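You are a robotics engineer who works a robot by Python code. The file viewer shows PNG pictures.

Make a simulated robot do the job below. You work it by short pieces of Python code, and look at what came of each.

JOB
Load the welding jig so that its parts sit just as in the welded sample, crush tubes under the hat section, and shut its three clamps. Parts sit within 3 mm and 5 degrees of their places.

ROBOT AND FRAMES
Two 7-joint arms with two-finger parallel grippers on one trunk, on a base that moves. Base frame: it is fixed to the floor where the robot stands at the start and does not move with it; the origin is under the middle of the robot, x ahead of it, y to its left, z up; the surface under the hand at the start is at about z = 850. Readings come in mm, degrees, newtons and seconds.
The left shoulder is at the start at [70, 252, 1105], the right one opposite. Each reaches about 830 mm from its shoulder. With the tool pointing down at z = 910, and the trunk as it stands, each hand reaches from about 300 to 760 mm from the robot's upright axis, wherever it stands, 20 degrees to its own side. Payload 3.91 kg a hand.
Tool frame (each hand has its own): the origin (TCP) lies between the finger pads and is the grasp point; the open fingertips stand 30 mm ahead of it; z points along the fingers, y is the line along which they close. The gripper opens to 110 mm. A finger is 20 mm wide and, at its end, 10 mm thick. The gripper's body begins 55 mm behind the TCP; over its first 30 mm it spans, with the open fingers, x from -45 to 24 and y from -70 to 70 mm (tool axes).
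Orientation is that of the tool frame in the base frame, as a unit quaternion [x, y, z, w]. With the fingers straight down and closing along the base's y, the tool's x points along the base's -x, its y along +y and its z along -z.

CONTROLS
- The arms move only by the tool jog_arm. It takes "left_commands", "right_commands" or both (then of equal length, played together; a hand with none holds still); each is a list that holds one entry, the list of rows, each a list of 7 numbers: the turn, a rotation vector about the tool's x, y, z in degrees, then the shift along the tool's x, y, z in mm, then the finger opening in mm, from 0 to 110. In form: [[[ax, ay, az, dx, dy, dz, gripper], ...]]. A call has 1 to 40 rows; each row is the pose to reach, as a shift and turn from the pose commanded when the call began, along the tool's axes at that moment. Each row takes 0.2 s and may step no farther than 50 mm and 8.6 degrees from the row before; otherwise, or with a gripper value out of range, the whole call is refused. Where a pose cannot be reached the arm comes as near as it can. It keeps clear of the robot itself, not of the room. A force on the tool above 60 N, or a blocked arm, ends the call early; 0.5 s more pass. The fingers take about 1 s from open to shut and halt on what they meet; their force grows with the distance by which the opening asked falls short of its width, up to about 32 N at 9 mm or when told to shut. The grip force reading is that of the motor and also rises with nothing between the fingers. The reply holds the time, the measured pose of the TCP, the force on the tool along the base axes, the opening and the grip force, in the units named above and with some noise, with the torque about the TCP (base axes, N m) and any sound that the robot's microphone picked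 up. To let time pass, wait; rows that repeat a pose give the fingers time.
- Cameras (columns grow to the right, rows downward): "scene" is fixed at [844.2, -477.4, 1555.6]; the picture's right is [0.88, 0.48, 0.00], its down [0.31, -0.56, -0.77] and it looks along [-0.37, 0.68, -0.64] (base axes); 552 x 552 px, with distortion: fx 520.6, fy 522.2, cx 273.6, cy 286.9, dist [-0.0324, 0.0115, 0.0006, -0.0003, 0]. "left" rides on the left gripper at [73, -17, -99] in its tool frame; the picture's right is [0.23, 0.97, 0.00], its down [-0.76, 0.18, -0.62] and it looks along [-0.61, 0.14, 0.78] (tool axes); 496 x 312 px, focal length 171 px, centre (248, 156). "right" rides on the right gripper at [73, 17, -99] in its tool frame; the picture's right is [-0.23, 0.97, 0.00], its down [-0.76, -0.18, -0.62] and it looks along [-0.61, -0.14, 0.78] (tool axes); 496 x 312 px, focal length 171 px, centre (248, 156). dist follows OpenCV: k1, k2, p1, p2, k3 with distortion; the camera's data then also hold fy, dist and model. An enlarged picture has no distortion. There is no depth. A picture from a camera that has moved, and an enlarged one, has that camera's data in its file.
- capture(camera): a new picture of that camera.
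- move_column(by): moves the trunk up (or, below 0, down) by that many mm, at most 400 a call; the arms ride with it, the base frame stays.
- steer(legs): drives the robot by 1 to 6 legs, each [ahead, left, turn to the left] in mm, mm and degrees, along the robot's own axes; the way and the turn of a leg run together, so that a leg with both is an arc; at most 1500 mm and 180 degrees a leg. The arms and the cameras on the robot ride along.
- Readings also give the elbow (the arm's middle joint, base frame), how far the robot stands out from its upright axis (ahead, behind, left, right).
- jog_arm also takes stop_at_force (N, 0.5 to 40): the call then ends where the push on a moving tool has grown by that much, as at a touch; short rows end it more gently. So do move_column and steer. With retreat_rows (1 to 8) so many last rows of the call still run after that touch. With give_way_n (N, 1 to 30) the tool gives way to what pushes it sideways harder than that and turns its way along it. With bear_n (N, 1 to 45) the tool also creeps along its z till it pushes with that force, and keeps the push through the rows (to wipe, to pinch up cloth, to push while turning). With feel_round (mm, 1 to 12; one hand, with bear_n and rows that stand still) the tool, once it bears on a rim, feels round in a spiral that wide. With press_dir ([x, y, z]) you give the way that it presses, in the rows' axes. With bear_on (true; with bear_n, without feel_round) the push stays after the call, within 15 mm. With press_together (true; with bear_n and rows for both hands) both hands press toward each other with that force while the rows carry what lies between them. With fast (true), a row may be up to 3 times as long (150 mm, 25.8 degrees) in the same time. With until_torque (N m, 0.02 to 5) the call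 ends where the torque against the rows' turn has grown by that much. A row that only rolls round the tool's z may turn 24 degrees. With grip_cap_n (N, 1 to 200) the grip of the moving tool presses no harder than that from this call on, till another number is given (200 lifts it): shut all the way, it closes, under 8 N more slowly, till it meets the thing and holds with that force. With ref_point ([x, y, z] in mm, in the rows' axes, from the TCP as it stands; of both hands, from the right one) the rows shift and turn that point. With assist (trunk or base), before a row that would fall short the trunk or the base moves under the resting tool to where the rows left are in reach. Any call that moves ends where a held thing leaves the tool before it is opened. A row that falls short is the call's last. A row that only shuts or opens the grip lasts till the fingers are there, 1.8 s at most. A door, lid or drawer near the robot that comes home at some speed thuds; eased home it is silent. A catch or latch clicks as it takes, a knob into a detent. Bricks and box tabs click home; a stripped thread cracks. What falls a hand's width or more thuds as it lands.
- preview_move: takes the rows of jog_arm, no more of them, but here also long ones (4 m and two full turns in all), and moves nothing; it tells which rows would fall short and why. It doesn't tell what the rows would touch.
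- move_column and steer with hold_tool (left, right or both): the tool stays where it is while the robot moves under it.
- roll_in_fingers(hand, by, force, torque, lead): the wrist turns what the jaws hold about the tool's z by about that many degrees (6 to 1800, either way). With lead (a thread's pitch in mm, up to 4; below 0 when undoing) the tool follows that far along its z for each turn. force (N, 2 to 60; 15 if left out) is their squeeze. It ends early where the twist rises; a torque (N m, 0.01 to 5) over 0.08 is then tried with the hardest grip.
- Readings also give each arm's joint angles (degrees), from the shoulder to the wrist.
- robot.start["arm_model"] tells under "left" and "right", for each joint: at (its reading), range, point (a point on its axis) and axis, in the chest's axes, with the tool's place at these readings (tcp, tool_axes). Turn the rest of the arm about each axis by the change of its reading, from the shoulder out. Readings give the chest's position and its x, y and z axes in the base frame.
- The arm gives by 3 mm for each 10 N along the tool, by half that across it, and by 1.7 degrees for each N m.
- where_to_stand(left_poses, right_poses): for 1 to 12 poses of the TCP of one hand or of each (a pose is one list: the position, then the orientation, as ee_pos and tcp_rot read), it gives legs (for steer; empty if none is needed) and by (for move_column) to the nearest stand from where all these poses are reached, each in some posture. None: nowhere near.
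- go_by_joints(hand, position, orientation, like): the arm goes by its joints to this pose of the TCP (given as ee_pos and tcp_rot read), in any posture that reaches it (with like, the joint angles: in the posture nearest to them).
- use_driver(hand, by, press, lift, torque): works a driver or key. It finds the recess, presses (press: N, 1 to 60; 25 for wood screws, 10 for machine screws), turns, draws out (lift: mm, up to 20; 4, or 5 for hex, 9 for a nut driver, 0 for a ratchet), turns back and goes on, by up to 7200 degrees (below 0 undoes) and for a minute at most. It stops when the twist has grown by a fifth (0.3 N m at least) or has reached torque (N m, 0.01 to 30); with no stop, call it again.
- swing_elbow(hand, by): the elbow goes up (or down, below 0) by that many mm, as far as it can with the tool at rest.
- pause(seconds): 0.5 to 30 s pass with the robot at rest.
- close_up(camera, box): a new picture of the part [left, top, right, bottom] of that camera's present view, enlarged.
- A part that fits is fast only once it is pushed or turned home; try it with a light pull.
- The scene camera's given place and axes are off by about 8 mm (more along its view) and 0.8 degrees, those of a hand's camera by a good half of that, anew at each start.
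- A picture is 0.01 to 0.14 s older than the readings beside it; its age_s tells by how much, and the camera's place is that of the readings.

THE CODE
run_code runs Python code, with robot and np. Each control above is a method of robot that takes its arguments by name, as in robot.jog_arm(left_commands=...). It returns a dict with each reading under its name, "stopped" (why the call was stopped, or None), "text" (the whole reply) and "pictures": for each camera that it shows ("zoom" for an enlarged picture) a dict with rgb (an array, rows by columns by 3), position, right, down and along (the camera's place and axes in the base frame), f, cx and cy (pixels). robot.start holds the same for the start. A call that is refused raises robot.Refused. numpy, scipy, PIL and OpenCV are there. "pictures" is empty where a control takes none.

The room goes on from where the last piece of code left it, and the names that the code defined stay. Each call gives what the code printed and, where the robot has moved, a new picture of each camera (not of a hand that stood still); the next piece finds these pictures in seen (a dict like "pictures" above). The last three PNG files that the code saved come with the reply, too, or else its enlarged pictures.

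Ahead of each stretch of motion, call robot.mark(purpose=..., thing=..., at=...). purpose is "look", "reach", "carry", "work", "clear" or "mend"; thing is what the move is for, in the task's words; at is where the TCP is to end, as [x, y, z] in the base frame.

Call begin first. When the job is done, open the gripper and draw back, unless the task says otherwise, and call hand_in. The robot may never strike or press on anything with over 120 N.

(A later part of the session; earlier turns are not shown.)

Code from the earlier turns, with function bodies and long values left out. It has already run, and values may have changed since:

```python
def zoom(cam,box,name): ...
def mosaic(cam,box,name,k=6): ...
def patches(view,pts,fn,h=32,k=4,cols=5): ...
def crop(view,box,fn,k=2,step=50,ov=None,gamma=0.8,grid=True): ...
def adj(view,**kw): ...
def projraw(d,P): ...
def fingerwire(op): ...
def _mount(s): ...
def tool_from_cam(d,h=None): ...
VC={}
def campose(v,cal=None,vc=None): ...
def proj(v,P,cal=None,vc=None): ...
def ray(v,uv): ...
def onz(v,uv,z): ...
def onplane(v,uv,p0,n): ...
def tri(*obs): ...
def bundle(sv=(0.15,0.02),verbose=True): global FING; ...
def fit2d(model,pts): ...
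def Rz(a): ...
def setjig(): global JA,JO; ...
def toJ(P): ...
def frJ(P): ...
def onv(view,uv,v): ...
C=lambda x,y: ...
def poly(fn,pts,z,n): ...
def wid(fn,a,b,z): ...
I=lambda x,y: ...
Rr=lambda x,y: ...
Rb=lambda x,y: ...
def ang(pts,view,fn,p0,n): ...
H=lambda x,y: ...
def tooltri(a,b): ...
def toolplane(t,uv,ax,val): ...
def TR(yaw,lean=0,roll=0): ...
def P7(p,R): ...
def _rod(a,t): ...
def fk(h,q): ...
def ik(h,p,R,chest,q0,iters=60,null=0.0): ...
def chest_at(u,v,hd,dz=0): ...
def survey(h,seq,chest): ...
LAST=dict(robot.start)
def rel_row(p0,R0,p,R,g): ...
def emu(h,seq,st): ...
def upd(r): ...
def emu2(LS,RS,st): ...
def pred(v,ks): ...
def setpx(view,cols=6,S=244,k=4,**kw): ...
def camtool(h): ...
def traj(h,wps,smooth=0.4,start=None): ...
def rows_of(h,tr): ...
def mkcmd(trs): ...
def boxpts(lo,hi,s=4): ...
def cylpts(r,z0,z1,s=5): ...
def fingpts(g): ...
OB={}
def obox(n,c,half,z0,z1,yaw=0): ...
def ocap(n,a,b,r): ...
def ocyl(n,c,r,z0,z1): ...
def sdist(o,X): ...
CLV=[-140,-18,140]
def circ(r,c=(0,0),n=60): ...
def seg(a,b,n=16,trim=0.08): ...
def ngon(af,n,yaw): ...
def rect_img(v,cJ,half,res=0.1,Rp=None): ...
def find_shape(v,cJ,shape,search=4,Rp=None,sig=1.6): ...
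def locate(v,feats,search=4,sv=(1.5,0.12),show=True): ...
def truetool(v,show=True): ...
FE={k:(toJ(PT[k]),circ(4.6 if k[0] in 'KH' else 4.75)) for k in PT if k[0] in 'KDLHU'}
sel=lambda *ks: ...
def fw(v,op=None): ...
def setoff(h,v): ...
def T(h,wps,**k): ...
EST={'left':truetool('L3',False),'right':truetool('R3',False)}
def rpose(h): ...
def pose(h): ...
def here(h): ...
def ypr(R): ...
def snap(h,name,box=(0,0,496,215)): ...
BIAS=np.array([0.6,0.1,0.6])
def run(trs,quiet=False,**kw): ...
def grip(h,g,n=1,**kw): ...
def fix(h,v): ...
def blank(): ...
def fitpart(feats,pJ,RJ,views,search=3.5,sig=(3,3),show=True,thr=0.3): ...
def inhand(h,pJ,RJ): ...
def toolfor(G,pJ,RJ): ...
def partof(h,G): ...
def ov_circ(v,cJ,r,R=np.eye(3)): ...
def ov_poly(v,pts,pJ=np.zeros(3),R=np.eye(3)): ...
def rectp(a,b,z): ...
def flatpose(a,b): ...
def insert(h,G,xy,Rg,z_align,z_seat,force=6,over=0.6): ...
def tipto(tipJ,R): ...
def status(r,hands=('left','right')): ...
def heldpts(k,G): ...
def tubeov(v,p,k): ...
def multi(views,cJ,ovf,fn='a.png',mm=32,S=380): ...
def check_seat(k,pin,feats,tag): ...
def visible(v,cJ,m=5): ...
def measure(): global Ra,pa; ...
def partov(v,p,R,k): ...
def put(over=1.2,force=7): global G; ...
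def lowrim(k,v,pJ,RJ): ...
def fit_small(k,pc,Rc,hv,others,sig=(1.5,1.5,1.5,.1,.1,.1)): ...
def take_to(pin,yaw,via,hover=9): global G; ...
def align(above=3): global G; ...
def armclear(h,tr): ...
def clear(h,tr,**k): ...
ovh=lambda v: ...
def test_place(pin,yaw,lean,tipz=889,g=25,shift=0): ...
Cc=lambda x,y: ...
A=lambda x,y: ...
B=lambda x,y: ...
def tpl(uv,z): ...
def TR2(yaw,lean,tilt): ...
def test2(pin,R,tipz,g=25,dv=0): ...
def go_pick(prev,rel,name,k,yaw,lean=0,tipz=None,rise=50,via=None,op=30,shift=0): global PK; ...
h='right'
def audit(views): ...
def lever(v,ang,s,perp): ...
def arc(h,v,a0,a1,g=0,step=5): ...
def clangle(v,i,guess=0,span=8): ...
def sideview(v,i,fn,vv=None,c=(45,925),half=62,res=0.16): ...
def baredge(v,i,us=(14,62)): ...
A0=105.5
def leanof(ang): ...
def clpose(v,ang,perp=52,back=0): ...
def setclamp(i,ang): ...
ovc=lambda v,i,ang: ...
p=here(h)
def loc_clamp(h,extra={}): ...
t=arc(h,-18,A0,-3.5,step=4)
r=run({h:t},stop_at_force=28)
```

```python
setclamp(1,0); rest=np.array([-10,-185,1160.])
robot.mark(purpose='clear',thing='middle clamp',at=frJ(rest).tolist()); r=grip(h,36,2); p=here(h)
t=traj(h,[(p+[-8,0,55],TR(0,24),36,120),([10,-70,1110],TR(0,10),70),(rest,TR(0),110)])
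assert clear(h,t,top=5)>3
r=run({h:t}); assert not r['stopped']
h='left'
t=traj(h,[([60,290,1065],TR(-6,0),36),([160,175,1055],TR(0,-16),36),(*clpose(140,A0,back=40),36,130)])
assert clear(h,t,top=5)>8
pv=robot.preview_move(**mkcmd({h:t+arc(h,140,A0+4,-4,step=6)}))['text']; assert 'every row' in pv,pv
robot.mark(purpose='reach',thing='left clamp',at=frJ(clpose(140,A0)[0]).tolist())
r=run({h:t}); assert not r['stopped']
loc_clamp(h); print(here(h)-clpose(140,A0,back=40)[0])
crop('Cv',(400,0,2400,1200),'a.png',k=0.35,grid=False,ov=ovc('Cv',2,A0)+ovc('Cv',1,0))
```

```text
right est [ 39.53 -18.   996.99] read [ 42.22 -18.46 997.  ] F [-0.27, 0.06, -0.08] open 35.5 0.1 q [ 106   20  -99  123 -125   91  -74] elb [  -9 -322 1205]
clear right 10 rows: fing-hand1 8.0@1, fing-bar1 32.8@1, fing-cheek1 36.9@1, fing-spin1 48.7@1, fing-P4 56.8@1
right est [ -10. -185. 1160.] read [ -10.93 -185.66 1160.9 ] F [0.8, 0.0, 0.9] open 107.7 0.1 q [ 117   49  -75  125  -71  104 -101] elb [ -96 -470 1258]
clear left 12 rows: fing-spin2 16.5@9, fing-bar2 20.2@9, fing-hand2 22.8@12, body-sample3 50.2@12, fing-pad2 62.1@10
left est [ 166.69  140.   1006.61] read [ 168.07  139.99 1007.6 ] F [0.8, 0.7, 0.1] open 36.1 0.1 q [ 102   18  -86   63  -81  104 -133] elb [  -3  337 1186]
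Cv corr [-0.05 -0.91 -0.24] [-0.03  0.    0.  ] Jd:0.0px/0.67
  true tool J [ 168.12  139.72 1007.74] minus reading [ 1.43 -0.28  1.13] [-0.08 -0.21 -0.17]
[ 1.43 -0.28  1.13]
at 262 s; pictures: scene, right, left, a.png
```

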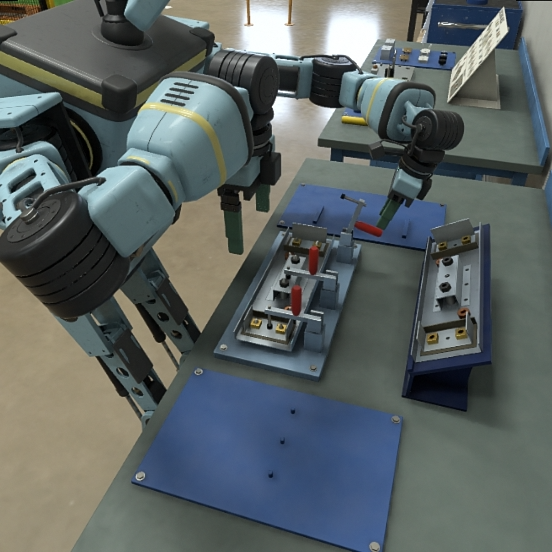

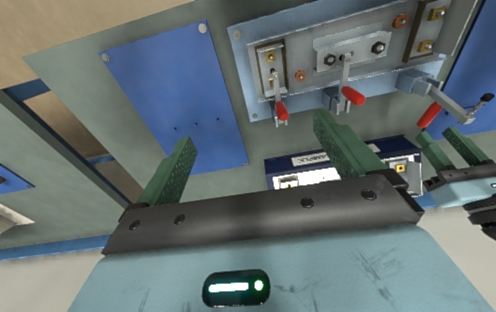

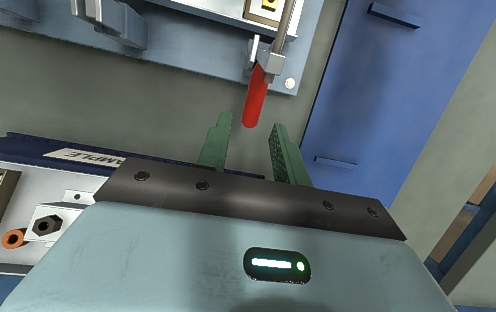

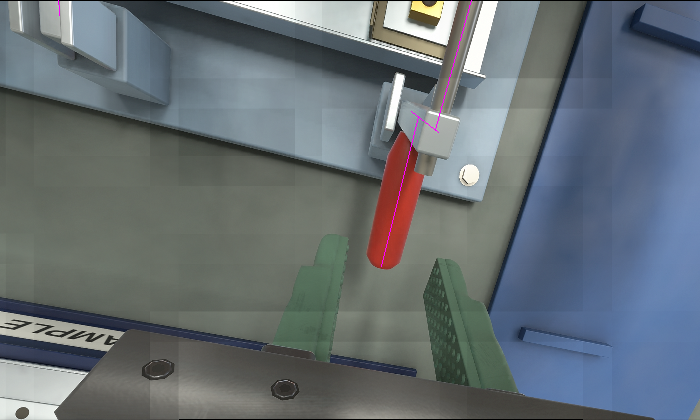

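```python
t=traj(h,[(*clpose(140,A0),36,60)]); assert clear(h,t)>2
r=run({h:t},quiet=True); r=grip(h,0,2); assert 15<LAST['left_opening']<23
robot.mark(purpose='work',thing='left clamp',at=frJ(clpose(140,0)[0]).tolist())
t=arc(h,140,A0,-3.5,step=4); assert clear(h,t,skip=('hand2','bar2','spin2','pad2'))>5
r=run({h:t},stop_at_force=28); print(LAST['left_ft_torque'])
mosaic('scene',[235,195,375,375],'Sx'); print([baredge('Sx',i,(20,68)) for i in range(3)])
crop('Sx',(200,0,840,600),'b.png',k=0.8,grid=False)
```

```text
clear left 6 rows: fing-hand2 7.9@4, body-spin2 29.9@6, fing-cheek2 33.7@6, fing-spin2 33.8@6
left est [153.01 140.   969.02] read [150.99 140.55 967.2 ] F [-0.1, 1.41, 0.09] open 17.4 31.1 q [  98   19  -87   68  -83  100 -131] elb [  -9  351 1166]
clear left 28 rows: fing-cheek2 30.3@6, body-sample3 42.9@1, body-sample 78.0@1, body-sample2 85.0@1
left est [ 39.53 140.   996.99] read [ 41.96 140.14 995.9 ] F [5.3, 4.6, -0.7] open 17.4 31.8 q [ 102   38  -96  133 -128   90  -83] elb [ -53  445 1189]
NOTE ['heard: click']
[-0.04, 0.13, 0.08]
[([931.49, 931.5], [0.84, 0.72]), ([931.7, 931.41], [0.3, 0.71]), ([931.51, 931.41], [0.57, 0.88])]
at 271 s; pictures: scene, left, b.png
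```

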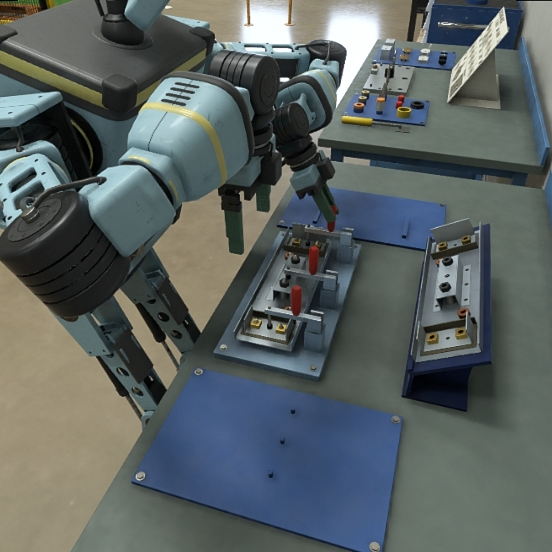

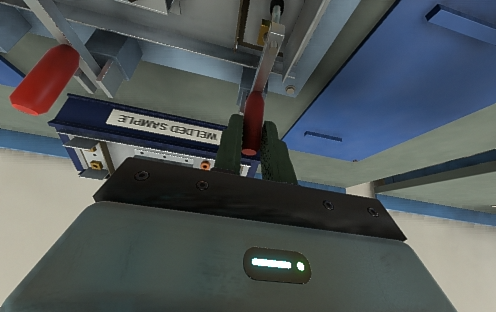

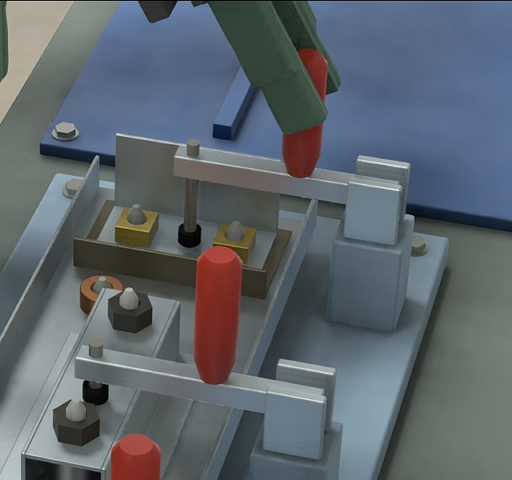

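```python
setclamp(2,0); rest=np.array([-10,215,1160.])
robot.mark(purpose='clear',thing='left clamp',at=frJ(rest).tolist()); r=grip(h,36,2,quiet=True); p=here(h)
t=traj(h,[(p+[-8,0,55],TR(0,24),36,120),([12,165,1110],TR(0,10),80),(rest,TR(0),110)])
assert clear(h,t,top=3)>3
r=run({h:t+[t[-1]]}); assert not r['stopped']
r=upd(robot.pause(seconds=2)); status(r)
mosaic('scene',[200,195,510,420],'Sf'); print('bars',[baredge('Sf',i,(20,68))[0] for i in range(3)])
snap('right','Rf',(200,0,496,160)); locate('Rf',sel('P1','P3','P4','P6','P7','P8','P9','Ja','Jb','T1a','T1b'),search=4,show=False)
snap('left','Lf',(0,0,330,160)); locate('Lf',sel('P3','P4','P5','P6','P7','P8','Jc','Jd','T2a','T2b'),search=4,show=False)
audit(['Sf','Rf','Lf'])
def corner(x,y,z,L=12): return ((x,y,z),np.r_[seg((0,0),(-np.sign(x)*L,0),20),seg((0,0),(0,-np.sign(y)*L),20)])
HC={f'{i}{j}':corner(i*17.7,j*60,0) for i in (-1,1) for j in (-1,1)}
fitpart(HC,[0,0,912.5],np.eye(3),{v:list(HC) for v in ('Sf','Rf','Lf')},search=1.5,sig=(2,1))
crop('Sf',(0,0,1860,1350),'a.png',k=0.68,grid=False); crop('Lf',(0,0,1800,900),'b.png',k=0.5,grid=False)
```

```text
clear left 8 rows: fing-hand2 8.0@1, fing-bar2 33.0@1, fing-cheek2 37.1@1
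left est [ -10.  215. 1160.] read [ -10.59  213.92 1156.7 ] F [0.1, 0.5, 0.2] open 109.9 0.1 q [ 117   49  -76  125  -71  104 -101] elb [ -93  499 1264]
left est [ -10.  215. 1160.] read [ -10.59  213.92 1156.6 ] F [0.21, 0.01, 0.04] open 109.9 0.1 q [ 117   49  -76  125  -71  104 -101] elb [ -95  499 1264]
right est [ -10. -185. 1160.] read [  -9.98 -187.15 1159.3 ] F [0.14, 0.24, -0.04] open 107.7 0.1 q [ 117   49  -75  125  -71  104 -101] elb [ -98 -471 1263]
bars [[931.51, 931.69], [931.6, 931.41], [931.32, 931.51]]
P1 N [-0.39 -0.47 -0.31] [0]
P2 N [ 0.8  -0.41 -0.19] [1]
P3 R [-0.63  0.28 -0.21] 
P4 X [ 0.23 -0.42 -0.37] [0]
P6 X [ 0.61 -0.16 -0.46] [-1]
P7 R [-0.22 -0.29 -0.06] 
P8 N [ 0.33 -0.53 -0.34] [0]
P9 N [-0.12  0.74 -1.19] [0]
part [  0.42  -0.25 912.42] [ 0.09 -0.53 -0.02] Sf.-1-1:3.4/1.06 Sf.-11:0.6/0.77 Sf.1-1:3.6/1.01 Sf.11:0.4/0.75 Rf.-1-1:0.1/0.80 Rf.-11:0.3/0.83 Rf.1-1:0.2/0.76 Rf.11:0.1/0.72 Lf.-1-1:0.5/0.90 Lf.-11:2.2/1.00 Lf.1-1:0.6/1.19 Lf.11:0.3/0.86
at 276 s; pictures: scene, left, a.png, b.png
```

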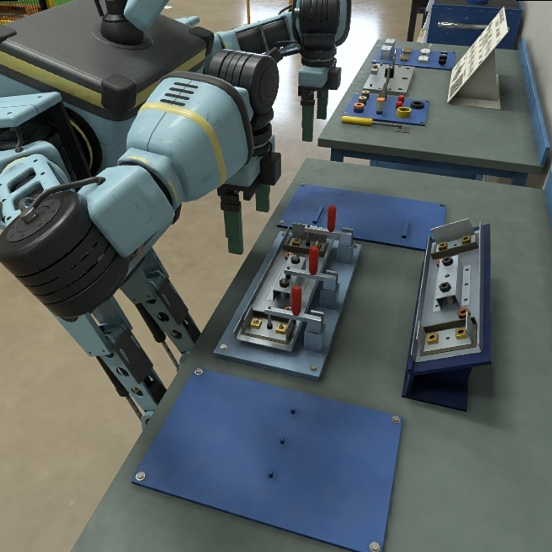

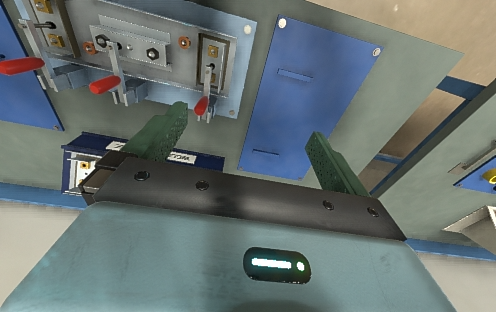

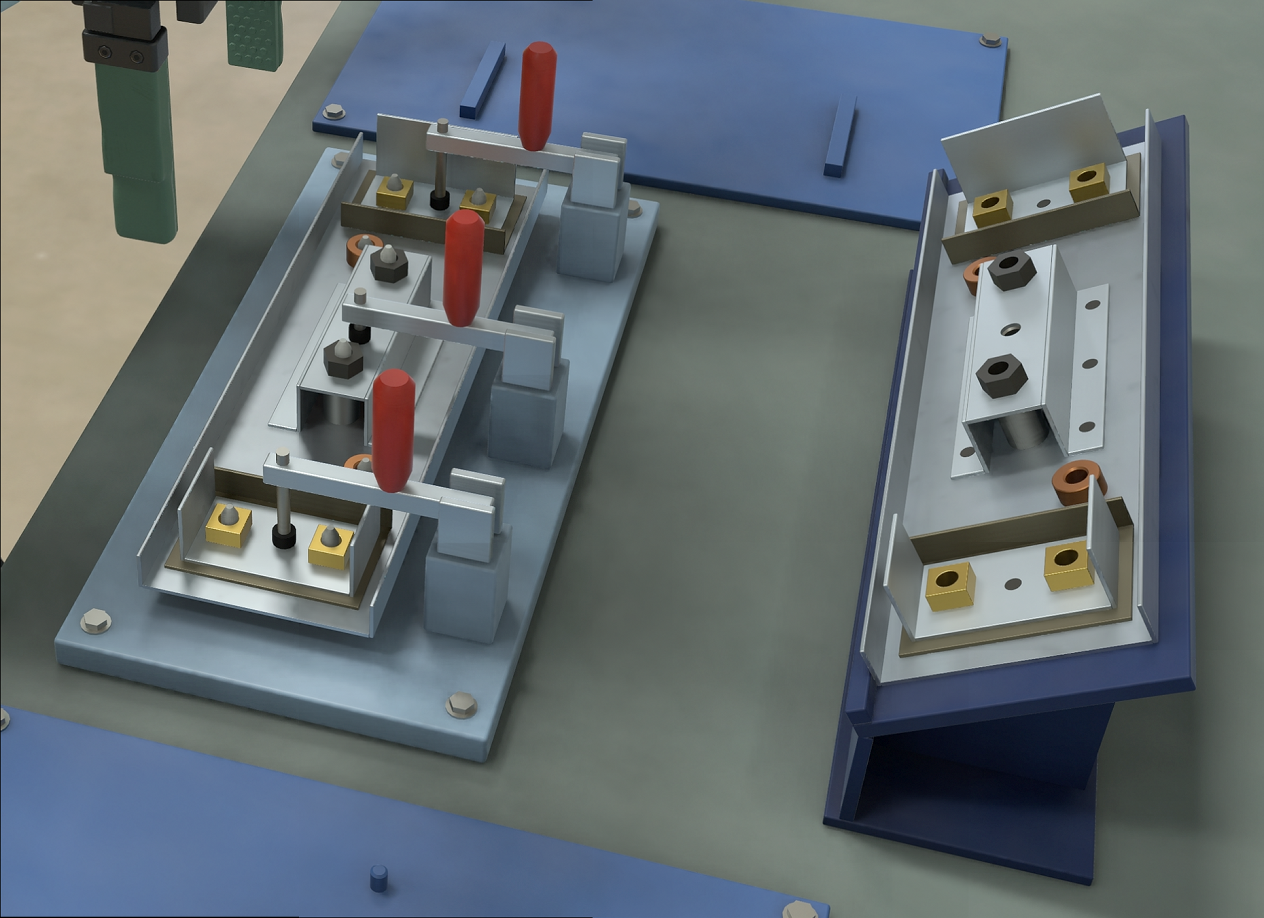

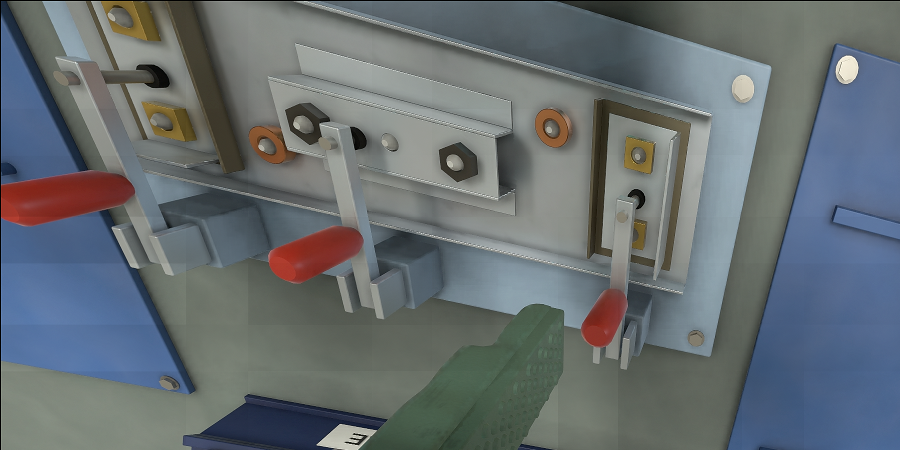

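Request:
hand_in()

```text
Handed in.
```

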